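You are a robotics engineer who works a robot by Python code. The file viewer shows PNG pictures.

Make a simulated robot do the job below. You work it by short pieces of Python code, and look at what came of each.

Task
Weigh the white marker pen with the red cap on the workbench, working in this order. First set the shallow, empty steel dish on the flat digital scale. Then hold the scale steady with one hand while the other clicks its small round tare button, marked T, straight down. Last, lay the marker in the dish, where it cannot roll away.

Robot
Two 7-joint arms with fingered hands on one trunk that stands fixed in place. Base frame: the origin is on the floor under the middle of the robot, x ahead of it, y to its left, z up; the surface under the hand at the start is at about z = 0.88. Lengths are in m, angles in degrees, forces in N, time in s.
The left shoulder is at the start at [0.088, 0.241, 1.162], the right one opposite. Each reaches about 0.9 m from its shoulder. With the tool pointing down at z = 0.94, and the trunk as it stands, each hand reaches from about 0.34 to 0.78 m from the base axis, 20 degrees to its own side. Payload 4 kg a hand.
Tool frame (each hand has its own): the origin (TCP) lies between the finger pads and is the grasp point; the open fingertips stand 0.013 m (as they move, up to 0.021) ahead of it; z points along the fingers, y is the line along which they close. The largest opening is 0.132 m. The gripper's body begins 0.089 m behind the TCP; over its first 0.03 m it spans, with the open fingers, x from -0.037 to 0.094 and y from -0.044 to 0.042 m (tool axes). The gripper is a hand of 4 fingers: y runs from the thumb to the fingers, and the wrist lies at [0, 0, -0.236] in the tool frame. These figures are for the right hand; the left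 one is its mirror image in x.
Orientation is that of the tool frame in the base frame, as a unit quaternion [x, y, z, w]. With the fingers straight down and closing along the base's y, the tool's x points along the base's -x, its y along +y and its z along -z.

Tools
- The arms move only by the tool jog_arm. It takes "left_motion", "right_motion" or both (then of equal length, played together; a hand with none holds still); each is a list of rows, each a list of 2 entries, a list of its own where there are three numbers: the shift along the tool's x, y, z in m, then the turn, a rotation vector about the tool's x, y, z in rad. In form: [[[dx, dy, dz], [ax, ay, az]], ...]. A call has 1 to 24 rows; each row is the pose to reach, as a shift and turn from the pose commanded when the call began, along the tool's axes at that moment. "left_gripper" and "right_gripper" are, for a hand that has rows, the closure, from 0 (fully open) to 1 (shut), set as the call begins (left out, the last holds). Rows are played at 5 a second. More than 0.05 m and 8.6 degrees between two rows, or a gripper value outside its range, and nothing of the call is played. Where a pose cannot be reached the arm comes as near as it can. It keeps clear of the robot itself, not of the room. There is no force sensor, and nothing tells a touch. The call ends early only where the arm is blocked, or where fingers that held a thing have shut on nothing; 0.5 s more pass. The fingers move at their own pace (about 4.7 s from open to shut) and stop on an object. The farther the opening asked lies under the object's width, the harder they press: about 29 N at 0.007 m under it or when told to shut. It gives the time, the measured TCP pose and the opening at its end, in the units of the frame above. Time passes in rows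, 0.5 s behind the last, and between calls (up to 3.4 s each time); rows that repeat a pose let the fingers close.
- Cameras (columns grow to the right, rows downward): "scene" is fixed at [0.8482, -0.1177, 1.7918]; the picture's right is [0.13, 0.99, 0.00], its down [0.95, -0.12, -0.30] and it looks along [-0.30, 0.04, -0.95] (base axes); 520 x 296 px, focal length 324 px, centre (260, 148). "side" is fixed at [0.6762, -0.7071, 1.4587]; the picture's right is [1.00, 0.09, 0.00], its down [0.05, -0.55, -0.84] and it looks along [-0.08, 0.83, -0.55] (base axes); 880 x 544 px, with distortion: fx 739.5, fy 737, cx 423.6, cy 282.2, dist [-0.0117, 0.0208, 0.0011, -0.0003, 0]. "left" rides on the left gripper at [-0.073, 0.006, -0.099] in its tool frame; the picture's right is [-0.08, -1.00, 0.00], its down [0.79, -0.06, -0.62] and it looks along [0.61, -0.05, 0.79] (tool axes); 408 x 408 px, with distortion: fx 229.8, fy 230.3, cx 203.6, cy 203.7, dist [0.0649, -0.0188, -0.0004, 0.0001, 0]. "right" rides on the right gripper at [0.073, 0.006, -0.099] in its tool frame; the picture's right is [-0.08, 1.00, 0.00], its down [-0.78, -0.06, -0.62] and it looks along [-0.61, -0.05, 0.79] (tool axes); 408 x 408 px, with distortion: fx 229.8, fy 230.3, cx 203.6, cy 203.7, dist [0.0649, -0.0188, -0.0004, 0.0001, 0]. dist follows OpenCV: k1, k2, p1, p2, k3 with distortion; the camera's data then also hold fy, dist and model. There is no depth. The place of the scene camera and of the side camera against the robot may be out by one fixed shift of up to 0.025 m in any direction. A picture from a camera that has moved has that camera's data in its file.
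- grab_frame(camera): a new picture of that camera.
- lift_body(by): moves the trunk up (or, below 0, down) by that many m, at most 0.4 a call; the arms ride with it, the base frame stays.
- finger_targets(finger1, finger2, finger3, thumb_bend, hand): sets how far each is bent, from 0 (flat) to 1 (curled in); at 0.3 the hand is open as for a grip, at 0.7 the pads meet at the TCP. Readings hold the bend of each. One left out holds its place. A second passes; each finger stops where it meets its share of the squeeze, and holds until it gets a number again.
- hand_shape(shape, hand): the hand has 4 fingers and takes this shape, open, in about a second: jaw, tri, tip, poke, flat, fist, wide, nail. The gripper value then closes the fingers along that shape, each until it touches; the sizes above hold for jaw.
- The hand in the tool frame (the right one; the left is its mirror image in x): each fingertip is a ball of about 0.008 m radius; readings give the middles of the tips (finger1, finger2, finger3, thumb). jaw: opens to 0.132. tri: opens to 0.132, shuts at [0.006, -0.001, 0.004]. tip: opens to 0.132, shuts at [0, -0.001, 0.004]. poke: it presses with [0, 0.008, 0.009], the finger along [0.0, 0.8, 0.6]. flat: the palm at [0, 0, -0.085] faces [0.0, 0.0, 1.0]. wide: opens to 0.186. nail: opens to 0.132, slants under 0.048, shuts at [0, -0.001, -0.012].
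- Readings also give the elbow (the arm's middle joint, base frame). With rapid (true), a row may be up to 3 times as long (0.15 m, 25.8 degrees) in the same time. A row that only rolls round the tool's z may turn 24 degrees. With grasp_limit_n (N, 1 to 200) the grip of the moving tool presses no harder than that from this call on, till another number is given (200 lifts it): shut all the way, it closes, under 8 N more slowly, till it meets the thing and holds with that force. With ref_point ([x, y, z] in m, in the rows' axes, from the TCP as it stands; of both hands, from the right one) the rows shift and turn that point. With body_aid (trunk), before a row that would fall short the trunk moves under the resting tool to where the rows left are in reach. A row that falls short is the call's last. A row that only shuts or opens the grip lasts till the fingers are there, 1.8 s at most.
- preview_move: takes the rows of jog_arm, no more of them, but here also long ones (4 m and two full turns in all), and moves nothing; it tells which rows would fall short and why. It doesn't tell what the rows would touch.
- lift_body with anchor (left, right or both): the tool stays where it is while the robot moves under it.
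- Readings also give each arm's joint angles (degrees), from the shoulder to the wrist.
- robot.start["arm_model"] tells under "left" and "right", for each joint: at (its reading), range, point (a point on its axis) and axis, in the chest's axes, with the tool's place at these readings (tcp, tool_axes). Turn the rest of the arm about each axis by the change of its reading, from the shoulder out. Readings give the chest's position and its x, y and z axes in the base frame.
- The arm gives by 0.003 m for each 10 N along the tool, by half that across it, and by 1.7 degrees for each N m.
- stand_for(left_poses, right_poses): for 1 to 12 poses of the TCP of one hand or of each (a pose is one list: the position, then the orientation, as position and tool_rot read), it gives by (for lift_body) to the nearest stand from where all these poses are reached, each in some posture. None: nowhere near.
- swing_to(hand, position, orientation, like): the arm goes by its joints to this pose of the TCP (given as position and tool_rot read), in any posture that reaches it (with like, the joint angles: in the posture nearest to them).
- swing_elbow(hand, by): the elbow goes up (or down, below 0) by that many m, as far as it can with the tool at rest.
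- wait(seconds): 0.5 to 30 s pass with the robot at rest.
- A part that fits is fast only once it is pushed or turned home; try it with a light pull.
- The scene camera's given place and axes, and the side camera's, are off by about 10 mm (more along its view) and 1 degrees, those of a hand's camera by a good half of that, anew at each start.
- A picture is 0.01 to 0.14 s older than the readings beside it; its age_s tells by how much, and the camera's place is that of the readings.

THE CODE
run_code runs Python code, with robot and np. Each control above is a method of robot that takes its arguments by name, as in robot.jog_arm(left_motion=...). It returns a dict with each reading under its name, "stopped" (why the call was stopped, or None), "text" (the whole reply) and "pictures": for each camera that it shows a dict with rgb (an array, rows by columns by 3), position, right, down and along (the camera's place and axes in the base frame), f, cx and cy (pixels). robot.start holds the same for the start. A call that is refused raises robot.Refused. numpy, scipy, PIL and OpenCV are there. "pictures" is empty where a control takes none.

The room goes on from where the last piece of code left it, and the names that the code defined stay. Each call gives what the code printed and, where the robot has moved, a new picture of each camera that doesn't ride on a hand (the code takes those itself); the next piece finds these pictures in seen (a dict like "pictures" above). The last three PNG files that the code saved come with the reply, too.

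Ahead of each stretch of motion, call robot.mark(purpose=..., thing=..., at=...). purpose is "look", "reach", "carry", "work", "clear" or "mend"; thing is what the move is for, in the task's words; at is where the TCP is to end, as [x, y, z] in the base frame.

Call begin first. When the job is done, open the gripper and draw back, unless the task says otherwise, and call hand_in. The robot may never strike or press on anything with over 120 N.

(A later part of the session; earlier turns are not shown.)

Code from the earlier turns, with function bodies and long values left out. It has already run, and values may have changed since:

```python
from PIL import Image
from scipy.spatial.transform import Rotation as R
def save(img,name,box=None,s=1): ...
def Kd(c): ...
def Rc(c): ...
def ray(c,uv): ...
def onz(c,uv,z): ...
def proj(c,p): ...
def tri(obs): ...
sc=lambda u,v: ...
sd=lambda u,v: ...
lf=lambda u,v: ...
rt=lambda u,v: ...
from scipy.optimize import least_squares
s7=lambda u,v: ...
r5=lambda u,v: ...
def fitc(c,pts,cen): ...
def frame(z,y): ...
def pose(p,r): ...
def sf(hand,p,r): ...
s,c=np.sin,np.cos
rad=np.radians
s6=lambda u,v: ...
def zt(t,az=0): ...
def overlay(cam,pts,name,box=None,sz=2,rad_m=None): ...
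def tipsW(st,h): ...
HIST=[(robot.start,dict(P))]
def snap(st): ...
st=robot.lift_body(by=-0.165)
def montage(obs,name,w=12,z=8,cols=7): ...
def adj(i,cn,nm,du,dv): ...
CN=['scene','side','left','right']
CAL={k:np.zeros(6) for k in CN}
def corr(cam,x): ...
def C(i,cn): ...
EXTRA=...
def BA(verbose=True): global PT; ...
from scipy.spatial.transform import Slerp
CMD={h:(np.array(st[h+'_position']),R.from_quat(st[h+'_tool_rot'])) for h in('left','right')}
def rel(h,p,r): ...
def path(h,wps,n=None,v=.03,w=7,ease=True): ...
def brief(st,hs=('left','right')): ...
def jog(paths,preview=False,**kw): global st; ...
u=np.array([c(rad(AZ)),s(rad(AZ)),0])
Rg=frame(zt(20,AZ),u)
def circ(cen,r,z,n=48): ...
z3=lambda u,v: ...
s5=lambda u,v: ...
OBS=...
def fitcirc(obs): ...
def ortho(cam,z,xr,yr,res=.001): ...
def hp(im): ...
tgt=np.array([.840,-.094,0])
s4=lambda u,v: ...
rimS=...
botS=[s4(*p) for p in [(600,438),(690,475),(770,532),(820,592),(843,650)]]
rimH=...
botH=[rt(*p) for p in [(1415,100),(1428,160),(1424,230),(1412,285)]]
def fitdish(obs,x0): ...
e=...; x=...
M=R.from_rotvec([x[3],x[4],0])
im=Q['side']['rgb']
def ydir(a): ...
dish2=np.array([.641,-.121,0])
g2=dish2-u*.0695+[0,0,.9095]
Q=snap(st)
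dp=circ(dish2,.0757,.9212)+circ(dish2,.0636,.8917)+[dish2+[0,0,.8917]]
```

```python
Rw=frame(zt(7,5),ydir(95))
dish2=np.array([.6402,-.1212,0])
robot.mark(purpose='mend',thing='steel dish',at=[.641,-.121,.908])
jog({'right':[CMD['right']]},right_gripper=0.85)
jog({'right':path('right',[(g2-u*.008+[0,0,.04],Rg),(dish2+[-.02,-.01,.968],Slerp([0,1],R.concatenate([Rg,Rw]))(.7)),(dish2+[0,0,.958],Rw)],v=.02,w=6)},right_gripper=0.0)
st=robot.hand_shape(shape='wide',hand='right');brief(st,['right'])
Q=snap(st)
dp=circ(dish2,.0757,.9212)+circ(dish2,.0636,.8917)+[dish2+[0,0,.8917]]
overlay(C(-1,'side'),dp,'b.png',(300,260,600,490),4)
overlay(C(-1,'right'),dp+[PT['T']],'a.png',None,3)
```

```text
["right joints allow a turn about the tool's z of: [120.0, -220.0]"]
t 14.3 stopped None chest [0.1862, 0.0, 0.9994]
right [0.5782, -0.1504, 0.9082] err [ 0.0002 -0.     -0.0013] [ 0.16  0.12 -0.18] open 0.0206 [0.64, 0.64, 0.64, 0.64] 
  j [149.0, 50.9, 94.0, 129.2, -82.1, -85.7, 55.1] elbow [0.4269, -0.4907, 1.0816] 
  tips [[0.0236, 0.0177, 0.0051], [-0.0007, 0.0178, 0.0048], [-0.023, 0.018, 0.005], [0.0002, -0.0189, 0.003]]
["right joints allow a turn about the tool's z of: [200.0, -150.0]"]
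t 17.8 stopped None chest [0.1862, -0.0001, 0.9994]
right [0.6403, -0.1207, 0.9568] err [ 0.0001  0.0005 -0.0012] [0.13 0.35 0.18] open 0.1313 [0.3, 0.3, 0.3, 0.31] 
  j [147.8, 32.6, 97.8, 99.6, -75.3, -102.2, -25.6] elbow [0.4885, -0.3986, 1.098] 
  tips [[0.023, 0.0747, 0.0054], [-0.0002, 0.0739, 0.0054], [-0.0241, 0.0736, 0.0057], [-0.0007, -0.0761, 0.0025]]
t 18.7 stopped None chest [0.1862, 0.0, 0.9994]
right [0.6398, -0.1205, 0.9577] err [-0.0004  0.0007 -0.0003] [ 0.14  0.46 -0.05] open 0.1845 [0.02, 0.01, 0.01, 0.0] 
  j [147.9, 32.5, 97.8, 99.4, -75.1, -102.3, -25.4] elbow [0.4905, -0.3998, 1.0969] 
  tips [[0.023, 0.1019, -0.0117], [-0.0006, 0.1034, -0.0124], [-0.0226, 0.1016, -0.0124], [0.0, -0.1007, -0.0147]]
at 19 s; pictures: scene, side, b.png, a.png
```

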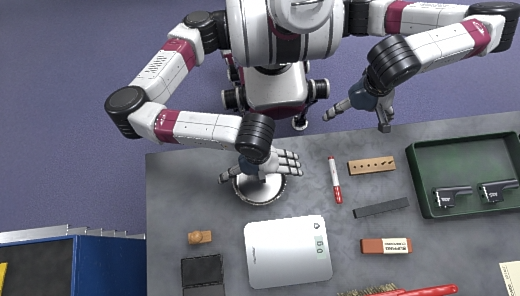

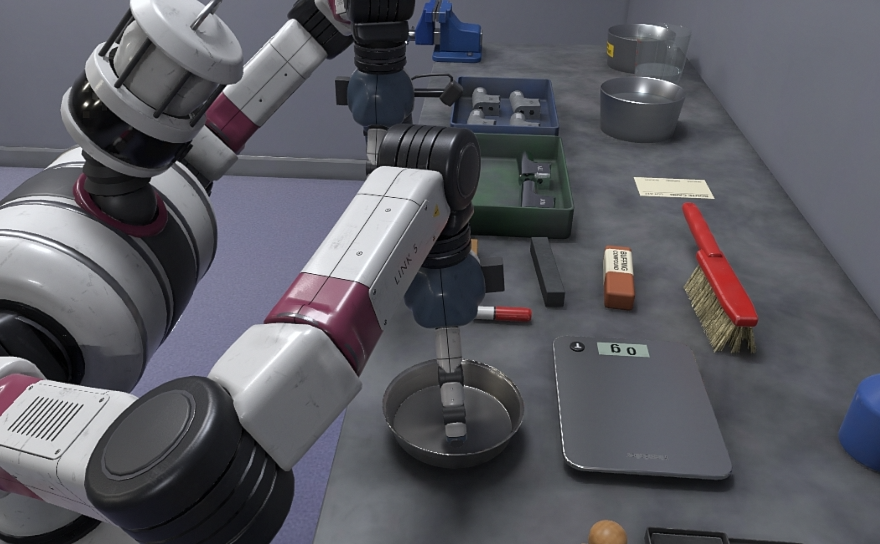

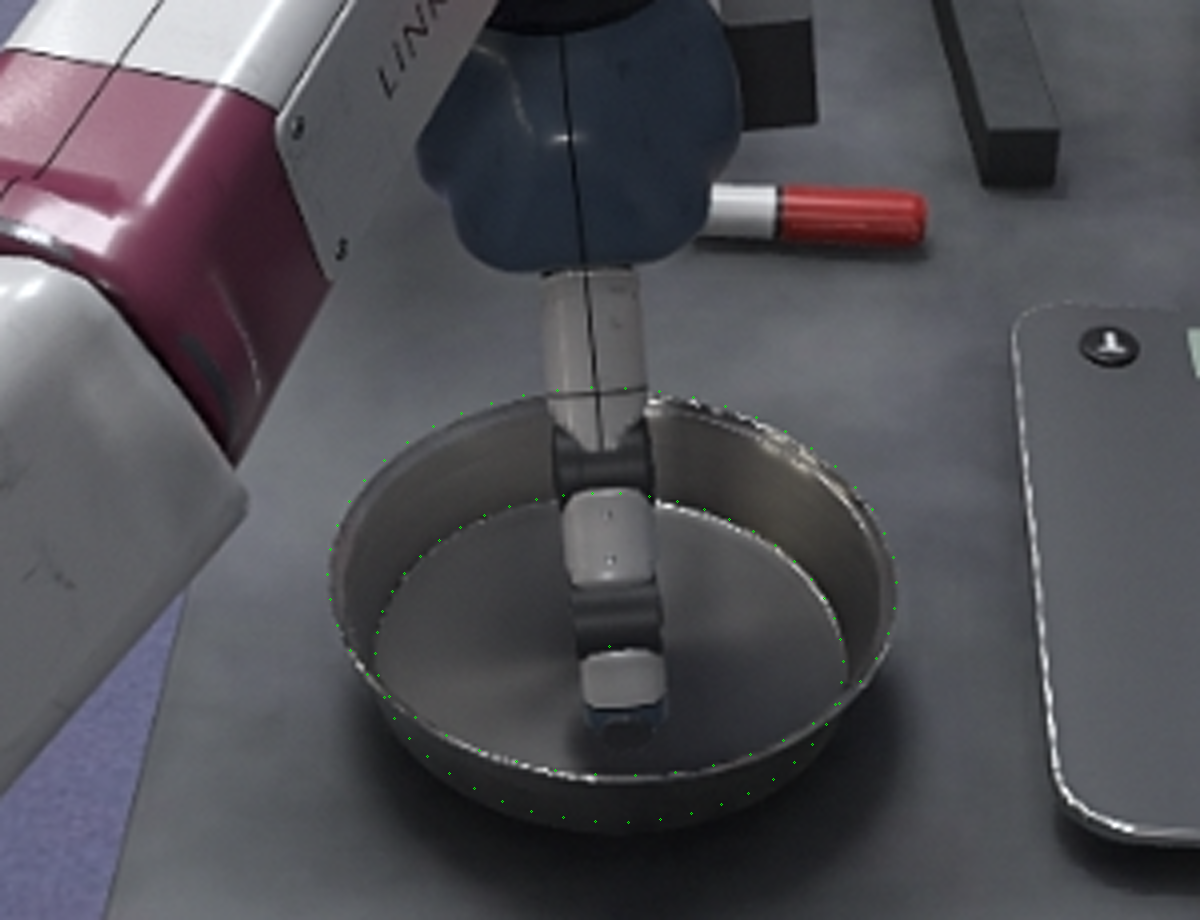

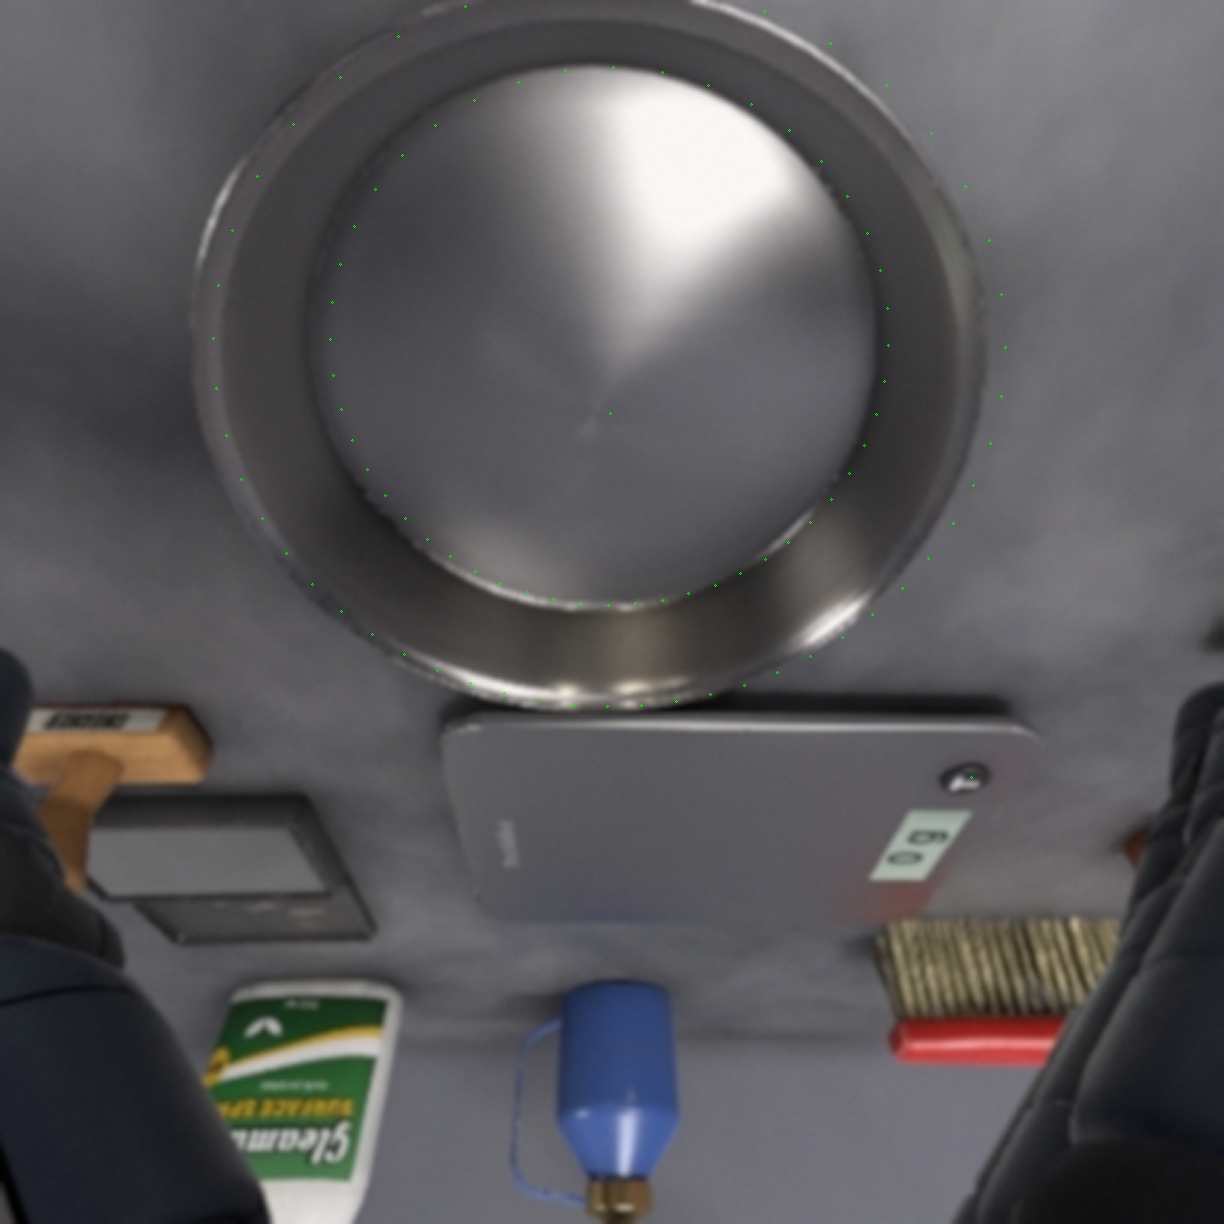

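```python
i6=len(HIST)-1;print(i6)
rim6=[z3(*p) for p in [(192,330),(215,205),(300,90),(430,8),(830,50),(940,180),(988,330),(960,490),(870,612),(750,682),(600,712),(460,690),(340,618),(240,495)]]
bot6=[z3(*p) for p in [(310,340),(360,185),(480,85),(600,65),(730,100),(830,190),(876,330),(830,490),(740,572),(610,606),(490,587),(380,505)]]
xx,e=fitcirc([(C(i6,'right'),bot6)]);print(xx,e,proj(C(i6,'right'),xx[:3]),z3(596,413))
OBS+=[(i6,'right','dish2',tuple(proj(C(i6,'right'),xx[:3])[0])),(i6-1,'side','dish2',s4(611,652)),(i6,'right','T',z3(965,780)),(i6,'right','d1',z3(973,811)),(i6,'right','d2',z3(924,881)),
      (i6,'right','d3',z3(869,881)),(i6,'right','d4',z3(909,810)),(0,'side','d3',s6(659,224)),(0,'side','d4',s6(355,206))]
m=(HIST[i6-1][1]['scene']['rgb'].min(2)>245)
EXTRA+=[lambda p:(p['dish'][2]-p['dish2'][2])/.0003,lambda p:(p['d3'][2]-p['d2'][2])/.0003,lambda p:(p['d4'][2]-p['d1'][2])/.0003]
FR={}
def camF(i,cn,cal,fr):
    cam=corr(HIST[i][1][cn],cal[cn])
    if (i,cn) in fr:
        x=fr[(i,cn)];M=R.from_rotvec(x[3:]).as_matrix();p0=np.array(HIST[i][0][cn+'_position'])
        cam['position']=p0+x[:3]+M@(cam['position']-p0)
        for k in('right','down','along'): cam[k]=M@cam[k]
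    return cam
def C(i,cn): return camF(i%len(HIST),cn,CAL,FR)
def BA(verbose=True):
    global PT
    istip=lambda n:n[:-1] in('left','right')
    names=sorted({o[2] for o in OBS if not istip(o[2])})
    frs=sorted({(o[0],o[1]) for o in OBS if o[1] in CN[2:]}|{(o[0],o[2][:-1]) for o in OBS if istip(o[2])})
    p0=[tri([(C(o[0],o[1]),o[3]) for o in OBS if o[2]==n])[0] for n in names];N=24+3*len(names)
    TW={k:tipsW(HIST[k[0]][0],k[1]) for k in frs}
    def un(x): return {k:x[6*j:6*j+6] for j,k in enumerate(CN)},{n:x[24+3*j:27+3*j] for j,n in enumerate(names)},{k:x[N+6*j:N+6*j+6] for j,k in enumerate(frs)}
    def f(x,raw=False):
        cal,pt,fr=un(x);r=[];cams={}
        for i,cn,nm,uv in OBS:
            if (i,cn) not in cams: cams[(i,cn)]=camF(i,cn,cal,fr)
            cam=cams[(i,cn)]
            if istip(nm):
                k=(i,nm[:-1]);p=TW[k][int(nm[-1])];p=p+fr[k][:3]+np.cross(fr[k][3:],p-HIST[i][0][k[1]+'_position'])
            else: p=pt[nm]
            d=np.linalg.norm(p-cam['position'])
            sg=np.hypot(.4 if cn in CN[:2] else .5,((.0025 if nm[-1]=='3' else .0015) if istip(nm) else .0003)*cam['f']/d)
            e=proj(cam,p)[0]-uv
            if raw: r.append((i,cn,nm,np.round(e,1)))
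            else: r+=list(e/sg)
        if raw: return r
        for k in CN: r+=list(cal[k][:3]/(.018 if k in CN[:2] else .004))+list(cal[k][3:]/rad(.8 if k in CN[:2] else .5))
        for k in frs: r+=list(fr[k][:3]/.0007)+list(fr[k][3:]/rad(.2))
        r+=[g(pt) for g in EXTRA]
        return np.array(r)
    res=least_squares(f,np.concatenate([CAL[k] for k in CN]+p0+[FR.get(k,np.zeros(6)) for k in frs]),x_scale=.01,loss='soft_l1',f_scale=2,max_nfev=12)
    cal,PT,fr=un(res.x);CAL.update(cal);FR.update(fr)
    sdv=np.sqrt(np.diag(np.linalg.inv(res.jac.T@res.jac)))
    for k in CN: print(k,cal[k][:3],np.degrees(cal[k][3:]))
    for j,n in enumerate(names): print(n,PT[n],sdv[24+3*j:27+3*j])
    if verbose:
        for k in frs: print(k,fr[k][:3],np.round(np.degrees(fr[k][3:]),2))
        print([o for o in f(res.x,True) if np.abs(o[3]).max()>1.0])
BA()
```

```text
7
[ 0.5574 -0.1221  1.0434  0.    ] 9.571405494397183e-10 [[198.6482 137.8727]] (198.33333333333334, 137.33333333333334)
scene [-0.0156 -0.0152 -0.0041] [ 0.1343 -0.8977 -0.2908]
side [-0.0175  0.0024 -0.0051] [0.1771 0.2781 0.1629]
left [0.001  0.0015 0.0008] [-0.5089  0.5285  0.6026]
right [ 0.0016 -0.0011  0.0045] [ 0.1648 -0.2736 -0.3397]
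T [0.7861 0.0143 0.9   ] [0.0013 0.0014 0.0015]
cap [0.7339 0.0894 0.8908] [0.0012 0.0016 0.0016]
d1 [0.8109 0.0259 0.8992] [0.0014 0.0014 0.0015]
d2 [0.8717 0.0257 0.8994] [0.0016 0.0015 0.0016]
d3 [0.8712 0.0008 0.8994] [0.0016 0.0016 0.0016]
d4 [0.8108 0.0012 0.8992] [0.0014 0.0014 0.0015]
dish [ 0.636  -0.1162  0.8919] [0.0008 0.0008 0.0011]
dish2 [ 0.6407 -0.1238  0.8919] [0.0008 0.0008 0.0011]
knob [ 0.7789 -0.3033  0.9419] [0.0014 0.0012 0.0015]
tail [0.5967 0.0903 0.8894] [0.0009 0.0009 0.0014]
tc [ 0.517  -0.4494  0.8808] [0.0015 0.0019 0.0015]
(0, 'left') [ 0.0001 -0.0005 -0.0001] [-0.15 -0.01 -0.  ]
(0, 'right') [0.0002 0.0002 0.0002] [-0.01 -0.02  0.04]
(1, 'left') [-0.0004  0.0001 -0.    ] [ 0.05  0.08 -0.01]
(1, 'right') [-0.0002 -0.0006 -0.0003] [-0.07 -0.04 -0.05]
(2, 'left') [ 0.0002  0.     -0.    ] [-0.   -0.   -0.02]
(2, 'right') [ 0.0001  0.0006 -0.    ] [0.05 0.01 0.05]
(7, 'right') [0.     0.0002 0.0001] [ 0.06  0.03 -0.04]
[(1, 'side', 'right2', array([0.9, 2.2])), (1, 'side', 'right1', array([0.4, 1.9])), (0, 'scene', 'left3', array([ 1.3, -1.4])), (0, 'side', 'right3', array([ 1.5, -4.1])), (1, 'side', 'right3', array([ 2.7, -3.7])), (0, 'right', 'right0', array([ 1.1, -0.7])), (0, 'right', 'right2', array([ 1.6, -2. ])), (0, 'right', 'right3', array([ 1.8, -0.4])), (0, 'left', 'left0', array([-1.5,  0.8])), (0, 'left', 'left2', array([ 0.2, -1.5])), (0, 'left', 'left3', array([ 2.1, -0.5])), (2, 'right', 'right0', array([-3.5,  0.8])), (2, 'right', 'right1', array([-0.6,  2.3]))]
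at 19 s; pictures: none, as the robot has not moved
```

```python
dish2=np.array([.6407,-.1235,0]);gw=dish2+[.001,0,.9105]
robot.mark(purpose='reach',thing='steel dish',at=[float(v) for v in gw])
jog({'right':path('right',[(gw,Rw)],v=.012)})
jog({'right':[CMD['right']]},right_gripper=1.0,grasp_limit_n=16)
Q=snap(st)
dp=circ(dish2,.0757,.9212)+circ(dish2,.0636,.8917)+[dish2+[0,0,.8917]]
overlay(C(-1,'side'),dp,'b.png',(340,300,600,490),4)
overlay(C(-1,'right'),dp+[PT['T']],'a.png',None,3)
```

```text
["right joints allow a turn about the tool's z of: [200.0, -150.0]"]
t 20.0 stopped None chest [0.1859, 0.0, 0.9998]
right [0.6398, -0.1225, 0.9085] err [-0.0019  0.001  -0.002 ] [ 0.14  0.46 -0.05] open 0.1856 [0.01, 0.01, 0.01, 0.0] 
  j [143.4, 34.5, 95.7, 104.2, -79.0, -98.2, -23.9] elbow [0.4902, -0.4093, 1.0753] 
  tips [[0.0231, 0.1025, -0.0135], [-0.0006, 0.1028, -0.0124], [-0.0234, 0.1031, -0.0132], [0.0001, -0.1023, -0.0157]]
["right joints allow a turn about the tool's z of: [200.0, -150.0]"]
t 22.5 stopped None chest [0.1856, 0.0, 0.9999]
right [0.6395, -0.1239, 0.9103] err [-0.0022 -0.0004 -0.0002] [ 0.14  0.46 -0.05] open 0.1459 [0.28, 0.22, 0.26, 0.21] 
  j [143.5, 34.5, 95.7, 104.1, -78.9, -98.3, -23.9] elbow [0.4889, -0.4104, 1.0758] 
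  tips [[0.0232, 0.0769, 0.003], [0.0001, 0.082, 0.0007], [-0.0229, 0.079, 0.0017], [0.0001, -0.083, -0.0015]]
at 22 s; pictures: scene, side, b.png, a.png
```

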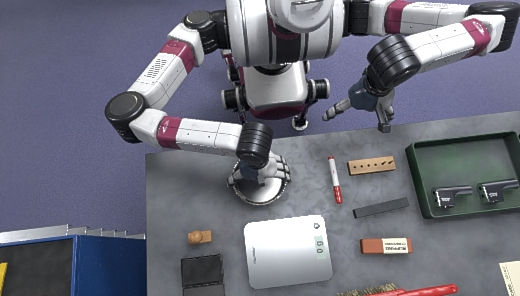

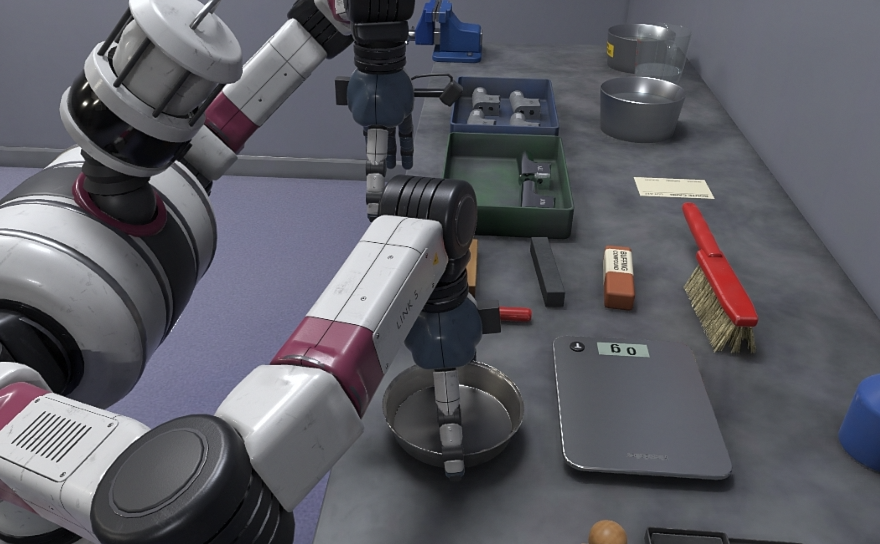

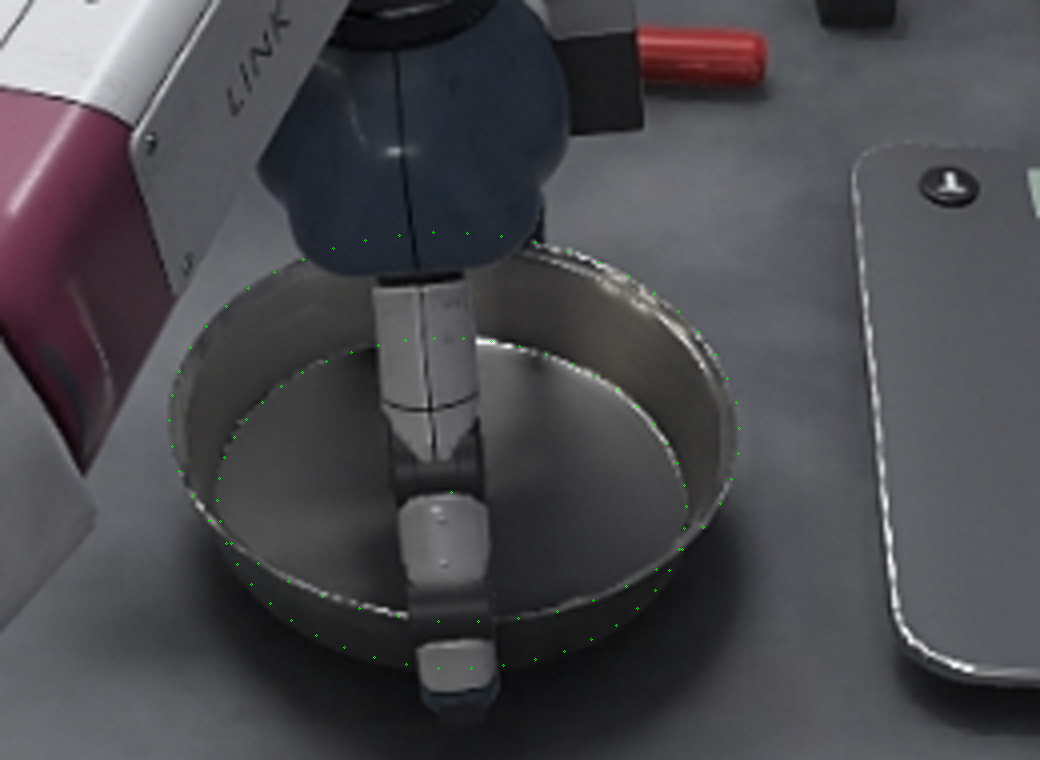

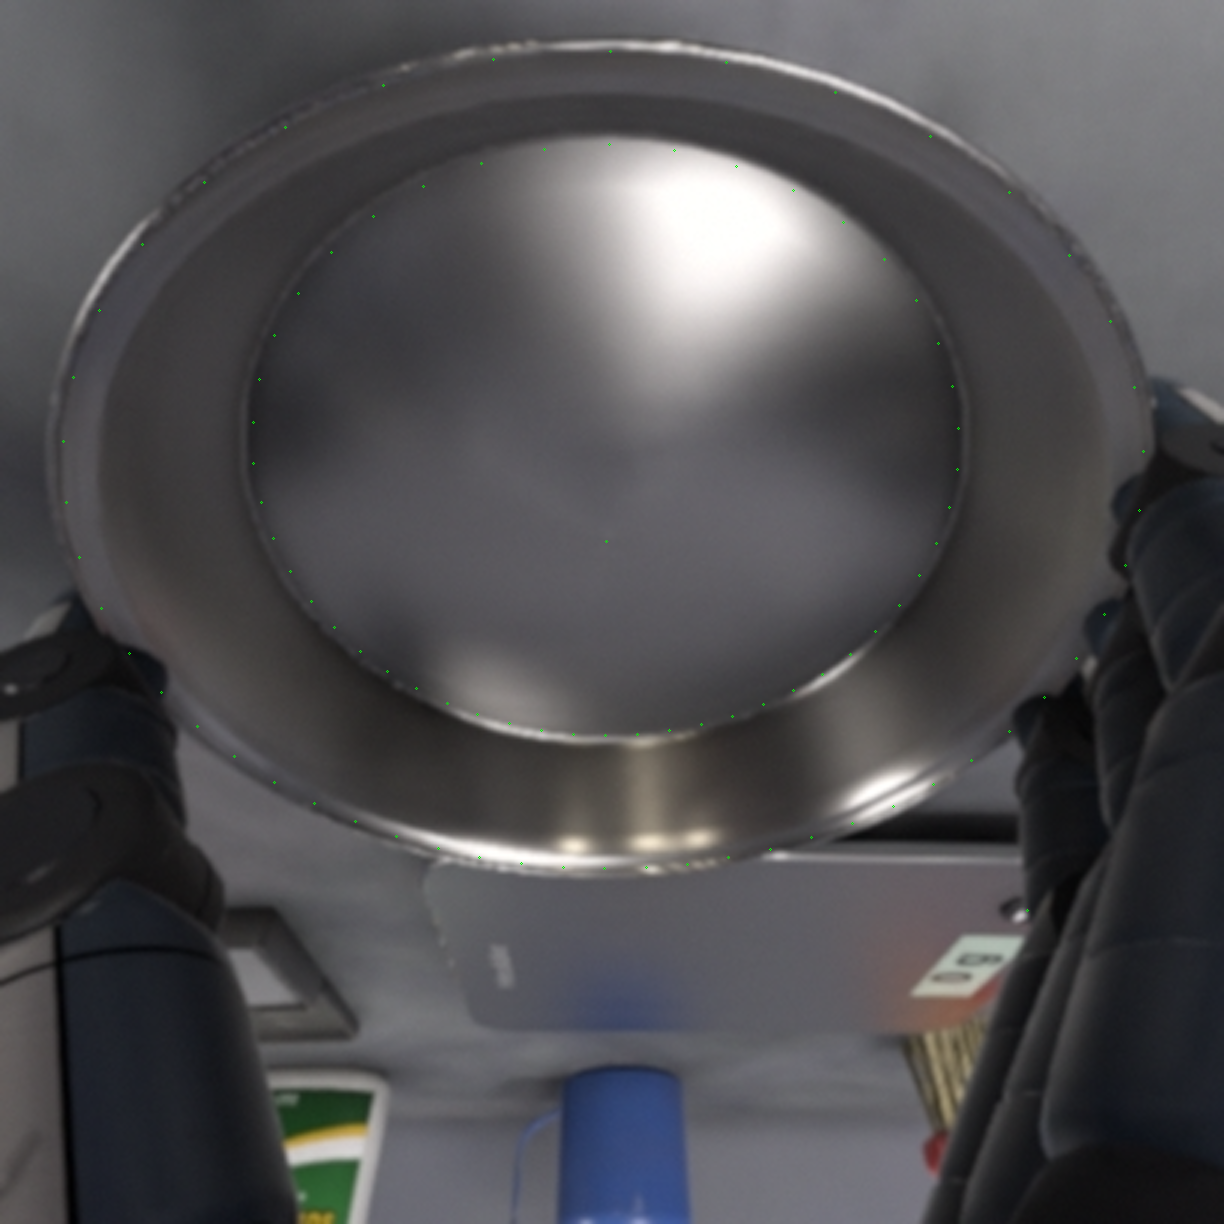

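```python
tgt=np.array([.840,-.092,0]);plw=tgt+[.001,0,.9105+.018]
robot.mark(purpose='carry',thing='steel dish',at=[float(v) for v in plw])
jog({'right':path('right',[(gw+[0,0,.022],Rw),(gw+[.02,.003,.048],Rw)],v=.014)})
Q=snap(st)
d=np.array(st['right_position'])-HIST[-2][0]['right_position']
overlay(C(-1,'side'),[p+d for p in dp],'b.png',(340,280,600,490),4)
save(np.hstack([HIST[-2][1]['right']['rgb'],Q['right']['rgb']]),'a.png',None,2)
```

```text
["right joints allow a turn about the tool's z of: [200.0, -140.0]", 'stopped in row 5 (right hand): the held thing left the tool; the commanded pose is now the measured one']
t 23.7 stopped stopped in row 5 (right hand): the held thing left the tool; the commanded pose is now the measured one chest [0.1859, 0.0008, 0.9992]
right [0.6547, -0.1218, 0.954] err [-0.007  -0.0013 -0.0045] [0.12 0.58 0.06] open 0.1268 [0.36, 0.34, 0.36, 0.33] 
  j [147.0, 31.7, 97.6, 96.8, -76.4, -102.3, -27.5] elbow [0.4946, -0.3939, 1.0935] 
  tips [[0.0234, 0.0644, 0.0083], [0.0004, 0.0672, 0.0072], [-0.0228, 0.0629, 0.0088], [0.0002, -0.0564, 0.009]]
at 26 s; pictures: scene, side, b.png, a.png
```

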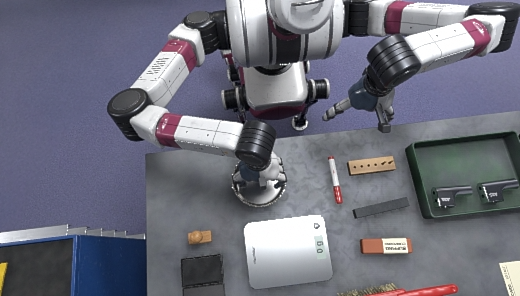

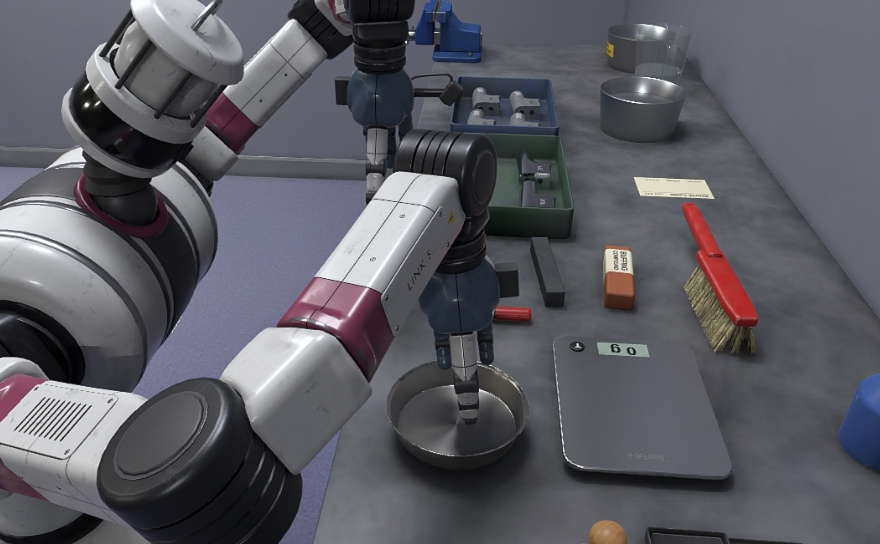

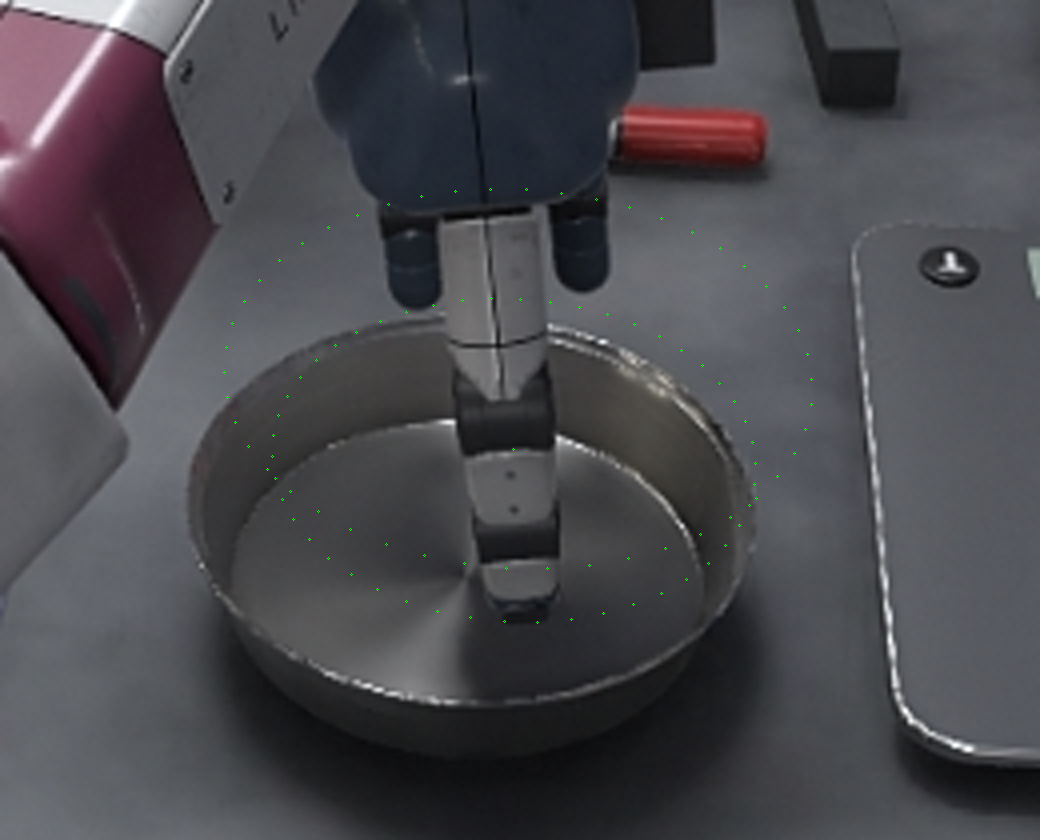

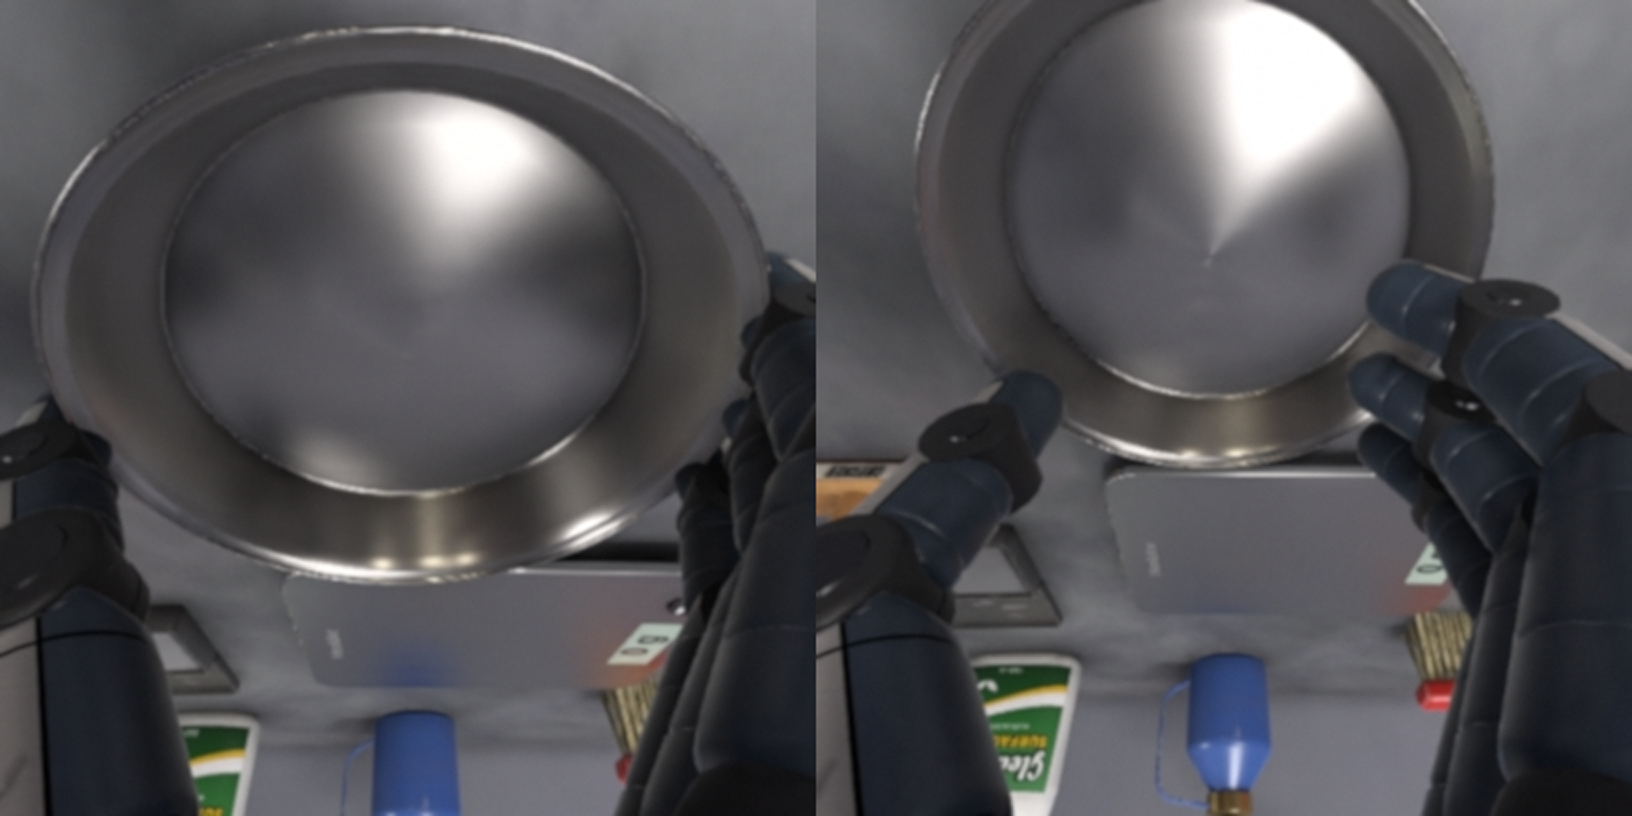

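```python
CMD['right']=(np.array(st['right_position']),R.from_quat(st['right_tool_rot']))
cr=robot.grab_frame(camera='right')['pictures']['right']
print(cr['position'],R.from_quat(st['right_tool_rot']).apply([.0733,.006,-.0993])+st['right_position'])
print(onz(corr(cr,CAL['right']),rt(1210,260),.892),onz(C(-1,'side'),(340+468.5/4-.5,280+572.5/4-.5),.892))
dish3=np.array([.6450,-.1235,0])
def zfs(f,sd):  # lean forward f, toward +y sd
    return np.array([np.tan(rad(f)),np.tan(rad(sd)),-1])
RR=frame(zfs(7,16),[0,1,0]); RL=frame(zfs(10,-17),[0,-1,0])
def fix(z,xdir):
    z=z/np.linalg.norm(z);y=np.cross(z,xdir);return frame(z,y)
RR=fix(zfs(7,16),[-1,0,0]);RL=fix(zfs(10,-17),[1,0,0])
print(RR.as_matrix(),RL.as_matrix())
gR=dish3+[-.0005,-.0695,.910];gL=dish3+[-.001,.0695,.910]
preR=gR+[0,-.005,.04];preL=gL+[0,.005,.04]
def lpath():
    n=24;wt=np.ones(n);wt[0]=wt[-1]=.5;t=np.cumsum(wt)/wt.sum()
    p0=CMD['left'][0];out=[]
    tilt=(RL*frame([0,0,-1],ydir(-90)).inv()).as_rotvec()
    for a in t:
        r=R.from_rotvec(tilt*a)*frame([0,0,-1],ydir(90-180*a))
        p=p0+(preL-p0)*np.array([1-(1-a)**1.5,a**1.3,a**1.8]);out.append((p,r))
    return out
pL=lpath();pR=path('right',[(preR,RR)],n=12);pR+=[pR[-1]]*12
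jog({'left':pL,'right':pR},preview=True)
dv=tgt-dish3
jog({'left':pL[3::4]+[(gL,RL),(gL+[0,0,.04],RL),(gL+dv+[0,0,.04],RL),(gL+dv+[0,0,.018],RL),(gL+dv+[0,0,.06],RL)],'right':pR[3::4]+[(gR,RR),(gR+[0,0,.04],RR),(gR+dv+[0,0,.04],RR),(gR+dv+[0,0,.018],RR),(gR+dv+[0,0,.06],RR)]},preview=True)
save(cr['rgb'],'a.png',None,2)
```

```text
[ 0.5698 -0.1223  1.0436] [ 0.5706 -0.1235  1.0445]
[ 0.6467 -0.1239  0.892 ] [ 0.6453 -0.1233  0.892 ]
[[-0.9931  0.      0.1172]
 [ 0.0323  0.9613  0.2737]
 [-0.1127  0.2756 -0.9546]] [[ 0.9861 -0.      0.1663]
 [ 0.0486 -0.9563 -0.2883]
 [ 0.159   0.2924 -0.943 ]]
24 rows every row is in reach
left fingertips at the last pose, as now bent (base frame): [[0.621, -0.122, 0.962], [0.644, -0.121, 0.966], [0.666, -0.12, 0.969], [0.644, 0.022, 0.923]]
right fingertips at the last pose, as now bent (base frame): [[0.622, -0.188, 0.944], [0.644, -0.19, 0.946], [0.667, -0.187, 0.949], [0.644, -0.211, 0.941]]
11 rows every row is in reach
left fingertips at the last pose, as now bent (base frame): [[0.816, -0.096, 0.982], [0.839, -0.095, 0.985], [0.862, -0.094, 0.989], [0.839, 0.049, 0.942]]
right fingertips at the last pose, as now bent (base frame): [[0.817, -0.152, 0.964], [0.839, -0.154, 0.966], [0.862, -0.15, 0.969], [0.839, -0.175, 0.961]]
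at 28 s; pictures: scene, side, a.png
```

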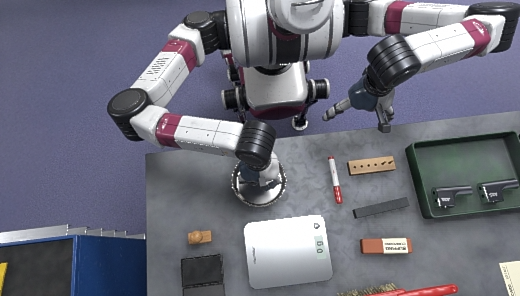

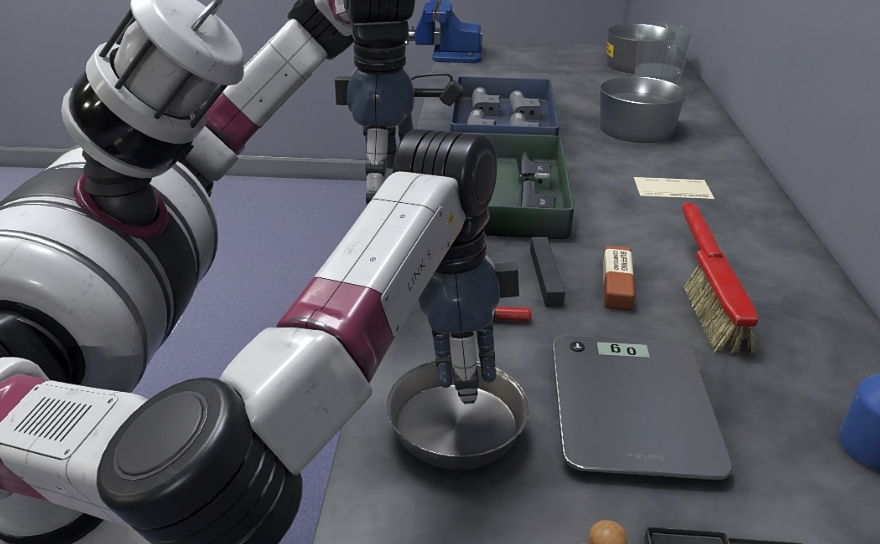

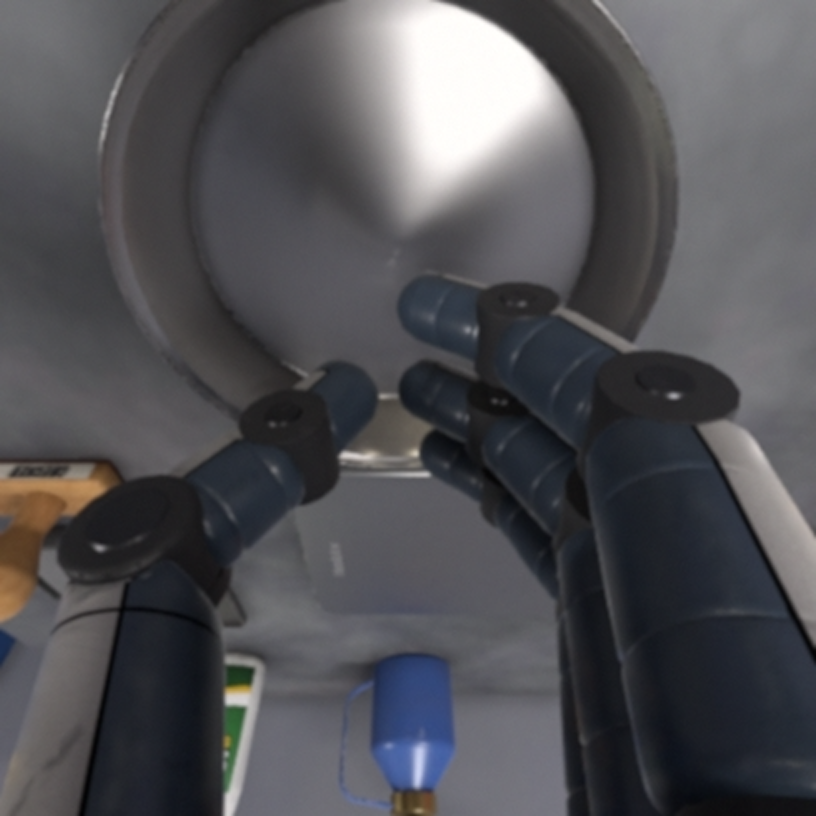

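```python
robot.mark(purpose='mend',thing='steel dish',at=[float(v) for v in gR])
jog({'left':pL,'right':pR},left_gripper=0.77,right_gripper=0.835,grasp_limit_n=200)
Q=snap(st)
dish3=np.array([.6458,-.1236,0])
dp=circ(dish3,.0765,.9215)+circ(dish3,.064,.892)+[dish3+[0,0,.892]]
Image.fromarray(np.hstack([overlay(C(-1,h),dp+[PT[k] for k in('T','d1','d2','d3','d4','cap')]+list(tipsW(st,h)),None,None,2) for h in('left','right')])).save('a.png')
```

```text
["left joints allow a turn about the tool's z of: [160.0, -180.0]", "right joints allow a turn about the tool's z of: [210.0, -140.0]"]
t 33.4 stopped None chest [0.1862, 0.0005, 0.9993]
left [0.644, -0.0497, 0.9471] err [ 0.     -0.0007 -0.0029] [-0.09 -0.07 -0.04] open 0.0305 [0.61, 0.61, 0.61, 0.61] 
  j [139.2, 16.5, 105.9, 94.3, -83.4, -89.7, -8.2] elbow [0.5317, 0.3111, 1.0641] 
  tips [[-0.0227, 0.0226, 0.0047], [0.0002, 0.023, 0.0048], [0.023, 0.0229, 0.0051], [0.0, -0.0251, 0.003]]
right [0.6437, -0.1977, 0.9492] err [-0.0008  0.0003 -0.0008] [-0.23  0.24  0.04] open 0.0281 [0.61, 0.61, 0.61, 0.62] 
  j [141.8, 51.3, 103.1, 103.9, -71.3, -94.3, -31.8] elbow [0.4326, -0.4898, 1.0514] 
  tips [[0.0232, 0.0227, 0.0059], [-0.0001, 0.0226, 0.0046], [-0.0228, 0.0225, 0.0062], [-0.0004, -0.0249, 0.0039]]
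at 33 s; pictures: scene, side, a.png
```

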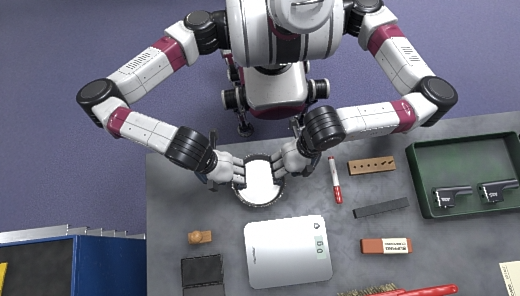

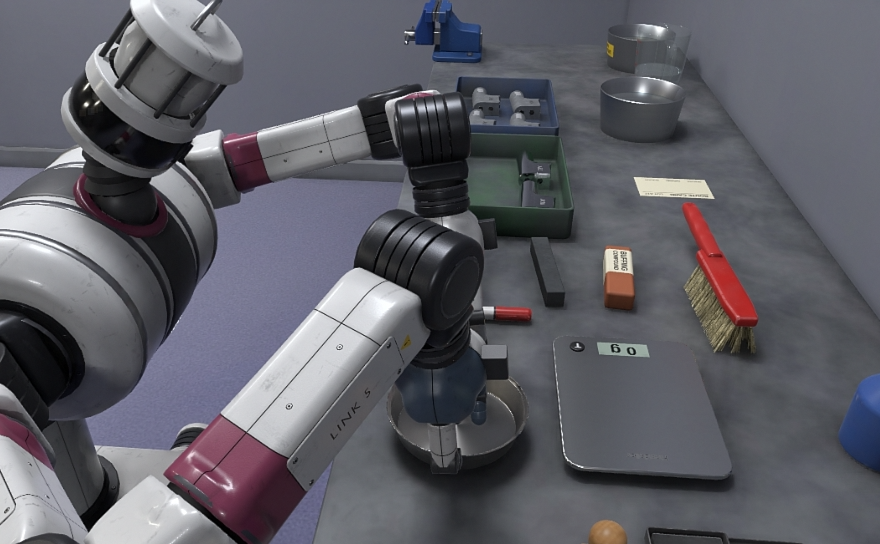

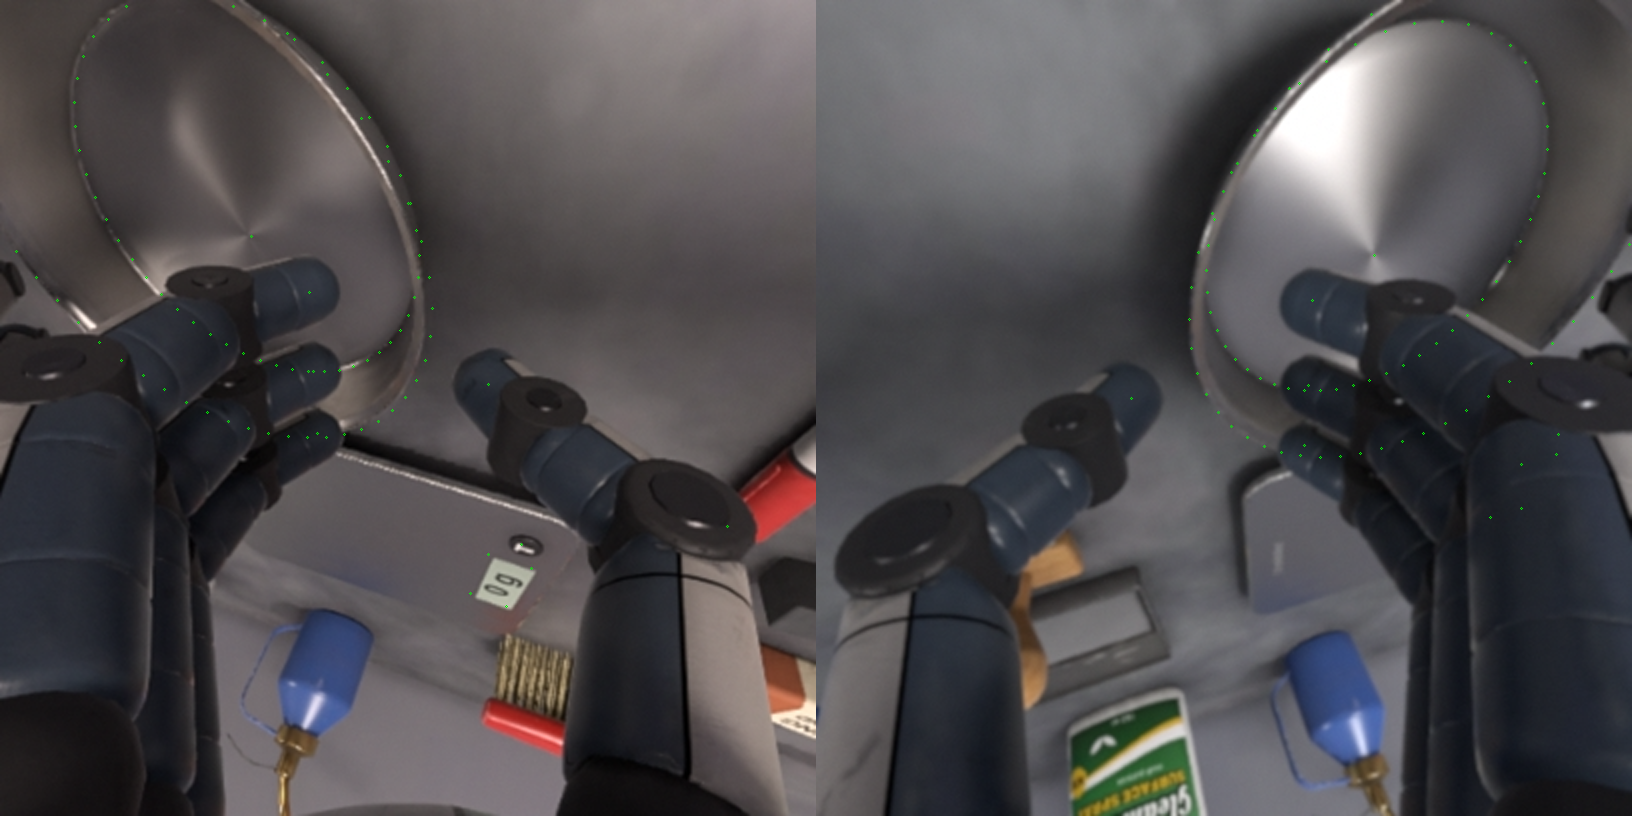

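```python
iB=len(HIST)-1
OBS+=[(iB,'left','dish3',lf(248,233.5)),(iB,'right','dish3',rt(1373,255)),(iB-1,'side','dish3',(340+468.5/4-.5,280+572.5/4-.5)),
      (iB,'left','T',lf(526,547)),(iB,'left','d1',lf(537,569)),(iB,'left','d2',lf(512,610)),(iB,'left','d3',lf(474.5,597)),(iB,'left','d4',lf(493,556.5))]
EXTRA+=[lambda p:(p['dish'][2]-p['dish3'][2])/.0003]
CMD['left']=(CMD['left'][0]+[0,0,-.0016],CMD['left'][1])
gR=dish3+[0,-.0697,.910];gL=dish3+[-.001,.0692,.910]
robot.mark(purpose='reach',thing='steel dish',at=[float(v) for v in gR])
jog({'left':path('left',[(gL,RL)],n=5),'right':path('right',[(gR,RR)],n=5)})
jog({'left':[CMD['left']],'right':[CMD['right']]},left_gripper=1.0,right_gripper=1.0)
Q=snap(st)
save(np.hstack([Q['left']['rgb'],Q['right']['rgb']]),'a.png',None,2)
dv=tgt-dish3
if st['stopped'] is None and max(st['left_opening'],st['right_opening'])<.008:
    robot.mark(purpose='carry',thing='steel dish',at=[float(v) for v in gR+dv+[0,0,.018]])
    jog({h:path(h,[(p+[0,0,.02],r),(p+[.02,.003,.042],r)],n=5) for h,p,r in[('left',gL,RL),('right',gR,RR)]})
    Q=snap(st)
    save(np.hstack([Q['left']['rgb'],Q['right']['rgb']]),'b.png',None,2)
```

```text
["left joints allow a turn about the tool's z of: [160.0, -180.0]", "right joints allow a turn about the tool's z of: [210.0, -140.0]"]
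t 34.7 stopped None chest [0.1861, 0.0005, 0.9993]
left [0.6437, -0.054, 0.9116] err [-0.0011  0.0004  0.0016] [-0.09 -0.05  0.08] open 0.0305 [0.61, 0.61, 0.61, 0.61] 
  j [136.1, 17.0, 103.8, 97.0, -86.5, -86.9, -6.8] elbow [0.5374, 0.3136, 1.0441] 
  tips [[-0.0227, 0.0226, 0.0047], [0.0002, 0.023, 0.0048], [0.023, 0.0229, 0.0051], [0.0, -0.0251, 0.003]]
right [0.6447, -0.1923, 0.9081] err [-0.0011  0.001  -0.0019] [-0.23  0.23  0.15] open 0.0281 [0.61, 0.61, 0.61, 0.62] 
  j [138.6, 52.5, 100.5, 107.3, -74.2, -89.5, -31.5] elbow [0.4307, -0.4932, 1.0376] 
  tips [[0.0232, 0.0227, 0.0059], [-0.0001, 0.0226, 0.0046], [-0.0228, 0.0225, 0.0062], [-0.0004, -0.0249, 0.0039]]
["left joints allow a turn about the tool's z of: [160.0, -180.0]", "right joints allow a turn about the tool's z of: [210.0, -140.0]"]
t 37.0 stopped None chest [0.1864, 0.0006, 0.9992]
left [0.6437, -0.0535, 0.9108] err [-0.0011  0.0009  0.0008] [-0.2   0.04 -0.06] open 0.0053 [0.67, 0.7, 0.67, 0.72] 
  j [136.1, 16.9, 103.8, 97.0, -86.6, -86.7, -6.8] elbow [0.5374, 0.3136, 1.0441] 
  tips [[-0.0225, 0.0142, 0.0038], [-0.0006, 0.009, 0.0052], [0.023, 0.0135, 0.0042], [0.0, -0.0062, 0.0016]]
right [0.6457, -0.1939, 0.9086] err [-0.0001 -0.0006 -0.0014] [0.11 0.24 0.06] open 0.0037 [0.68, 0.7, 0.67, 0.72] 
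  j [138.6, 52.5, 100.5, 107.3, -74.1, -89.4, -31.5] elbow [0.4311, -0.4978, 1.0393] 
  tips [[0.0236, 0.0124, 0.0054], [0.0005, 0.0083, 0.0054], [-0.0233, 0.0133, 0.0052], [-0.0003, -0.0062, 0.0019]]
["left joints allow a turn about the tool's z of: [160.0, -180.0]", "right joints allow a turn about the tool's z of: [210.0, -140.0]"]
t 38.5 stopped None chest [0.1881, 0.0001, 0.998]
left [0.662, -0.0514, 0.9528] err [-0.0028  0.      0.0008] [-0.42  0.14 -0.21] open 0.005 [0.67, 0.7, 0.68, 0.72] 
  j [139.4, 15.2, 106.1, 89.4, -83.5, -90.1, -11.6] elbow [0.5339, 0.3072, 1.0677] 
  tips [[-0.0231, 0.012, 0.0044], [-0.0006, 0.009, 0.0052], [0.0229, 0.0118, 0.0047], [0.0, -0.0062, 0.0016]]
right [0.6649, -0.1896, 0.9503] err [-0.0009  0.0007 -0.0017] [0.11 0.24 0.06] open 0.0037 [0.68, 0.7, 0.67, 0.72] 
  j [142.1, 48.2, 102.1, 99.2, -71.9, -94.1, -33.5] elbow [0.4458, -0.4759, 1.0593] 
  tips [[0.0236, 0.0124, 0.0054], [0.0005, 0.0083, 0.0054], [-0.0233, 0.0133, 0.0052], [-0.0003, -0.0062, 0.0019]]
at 38 s; pictures: scene, side, a.png, b.png
```

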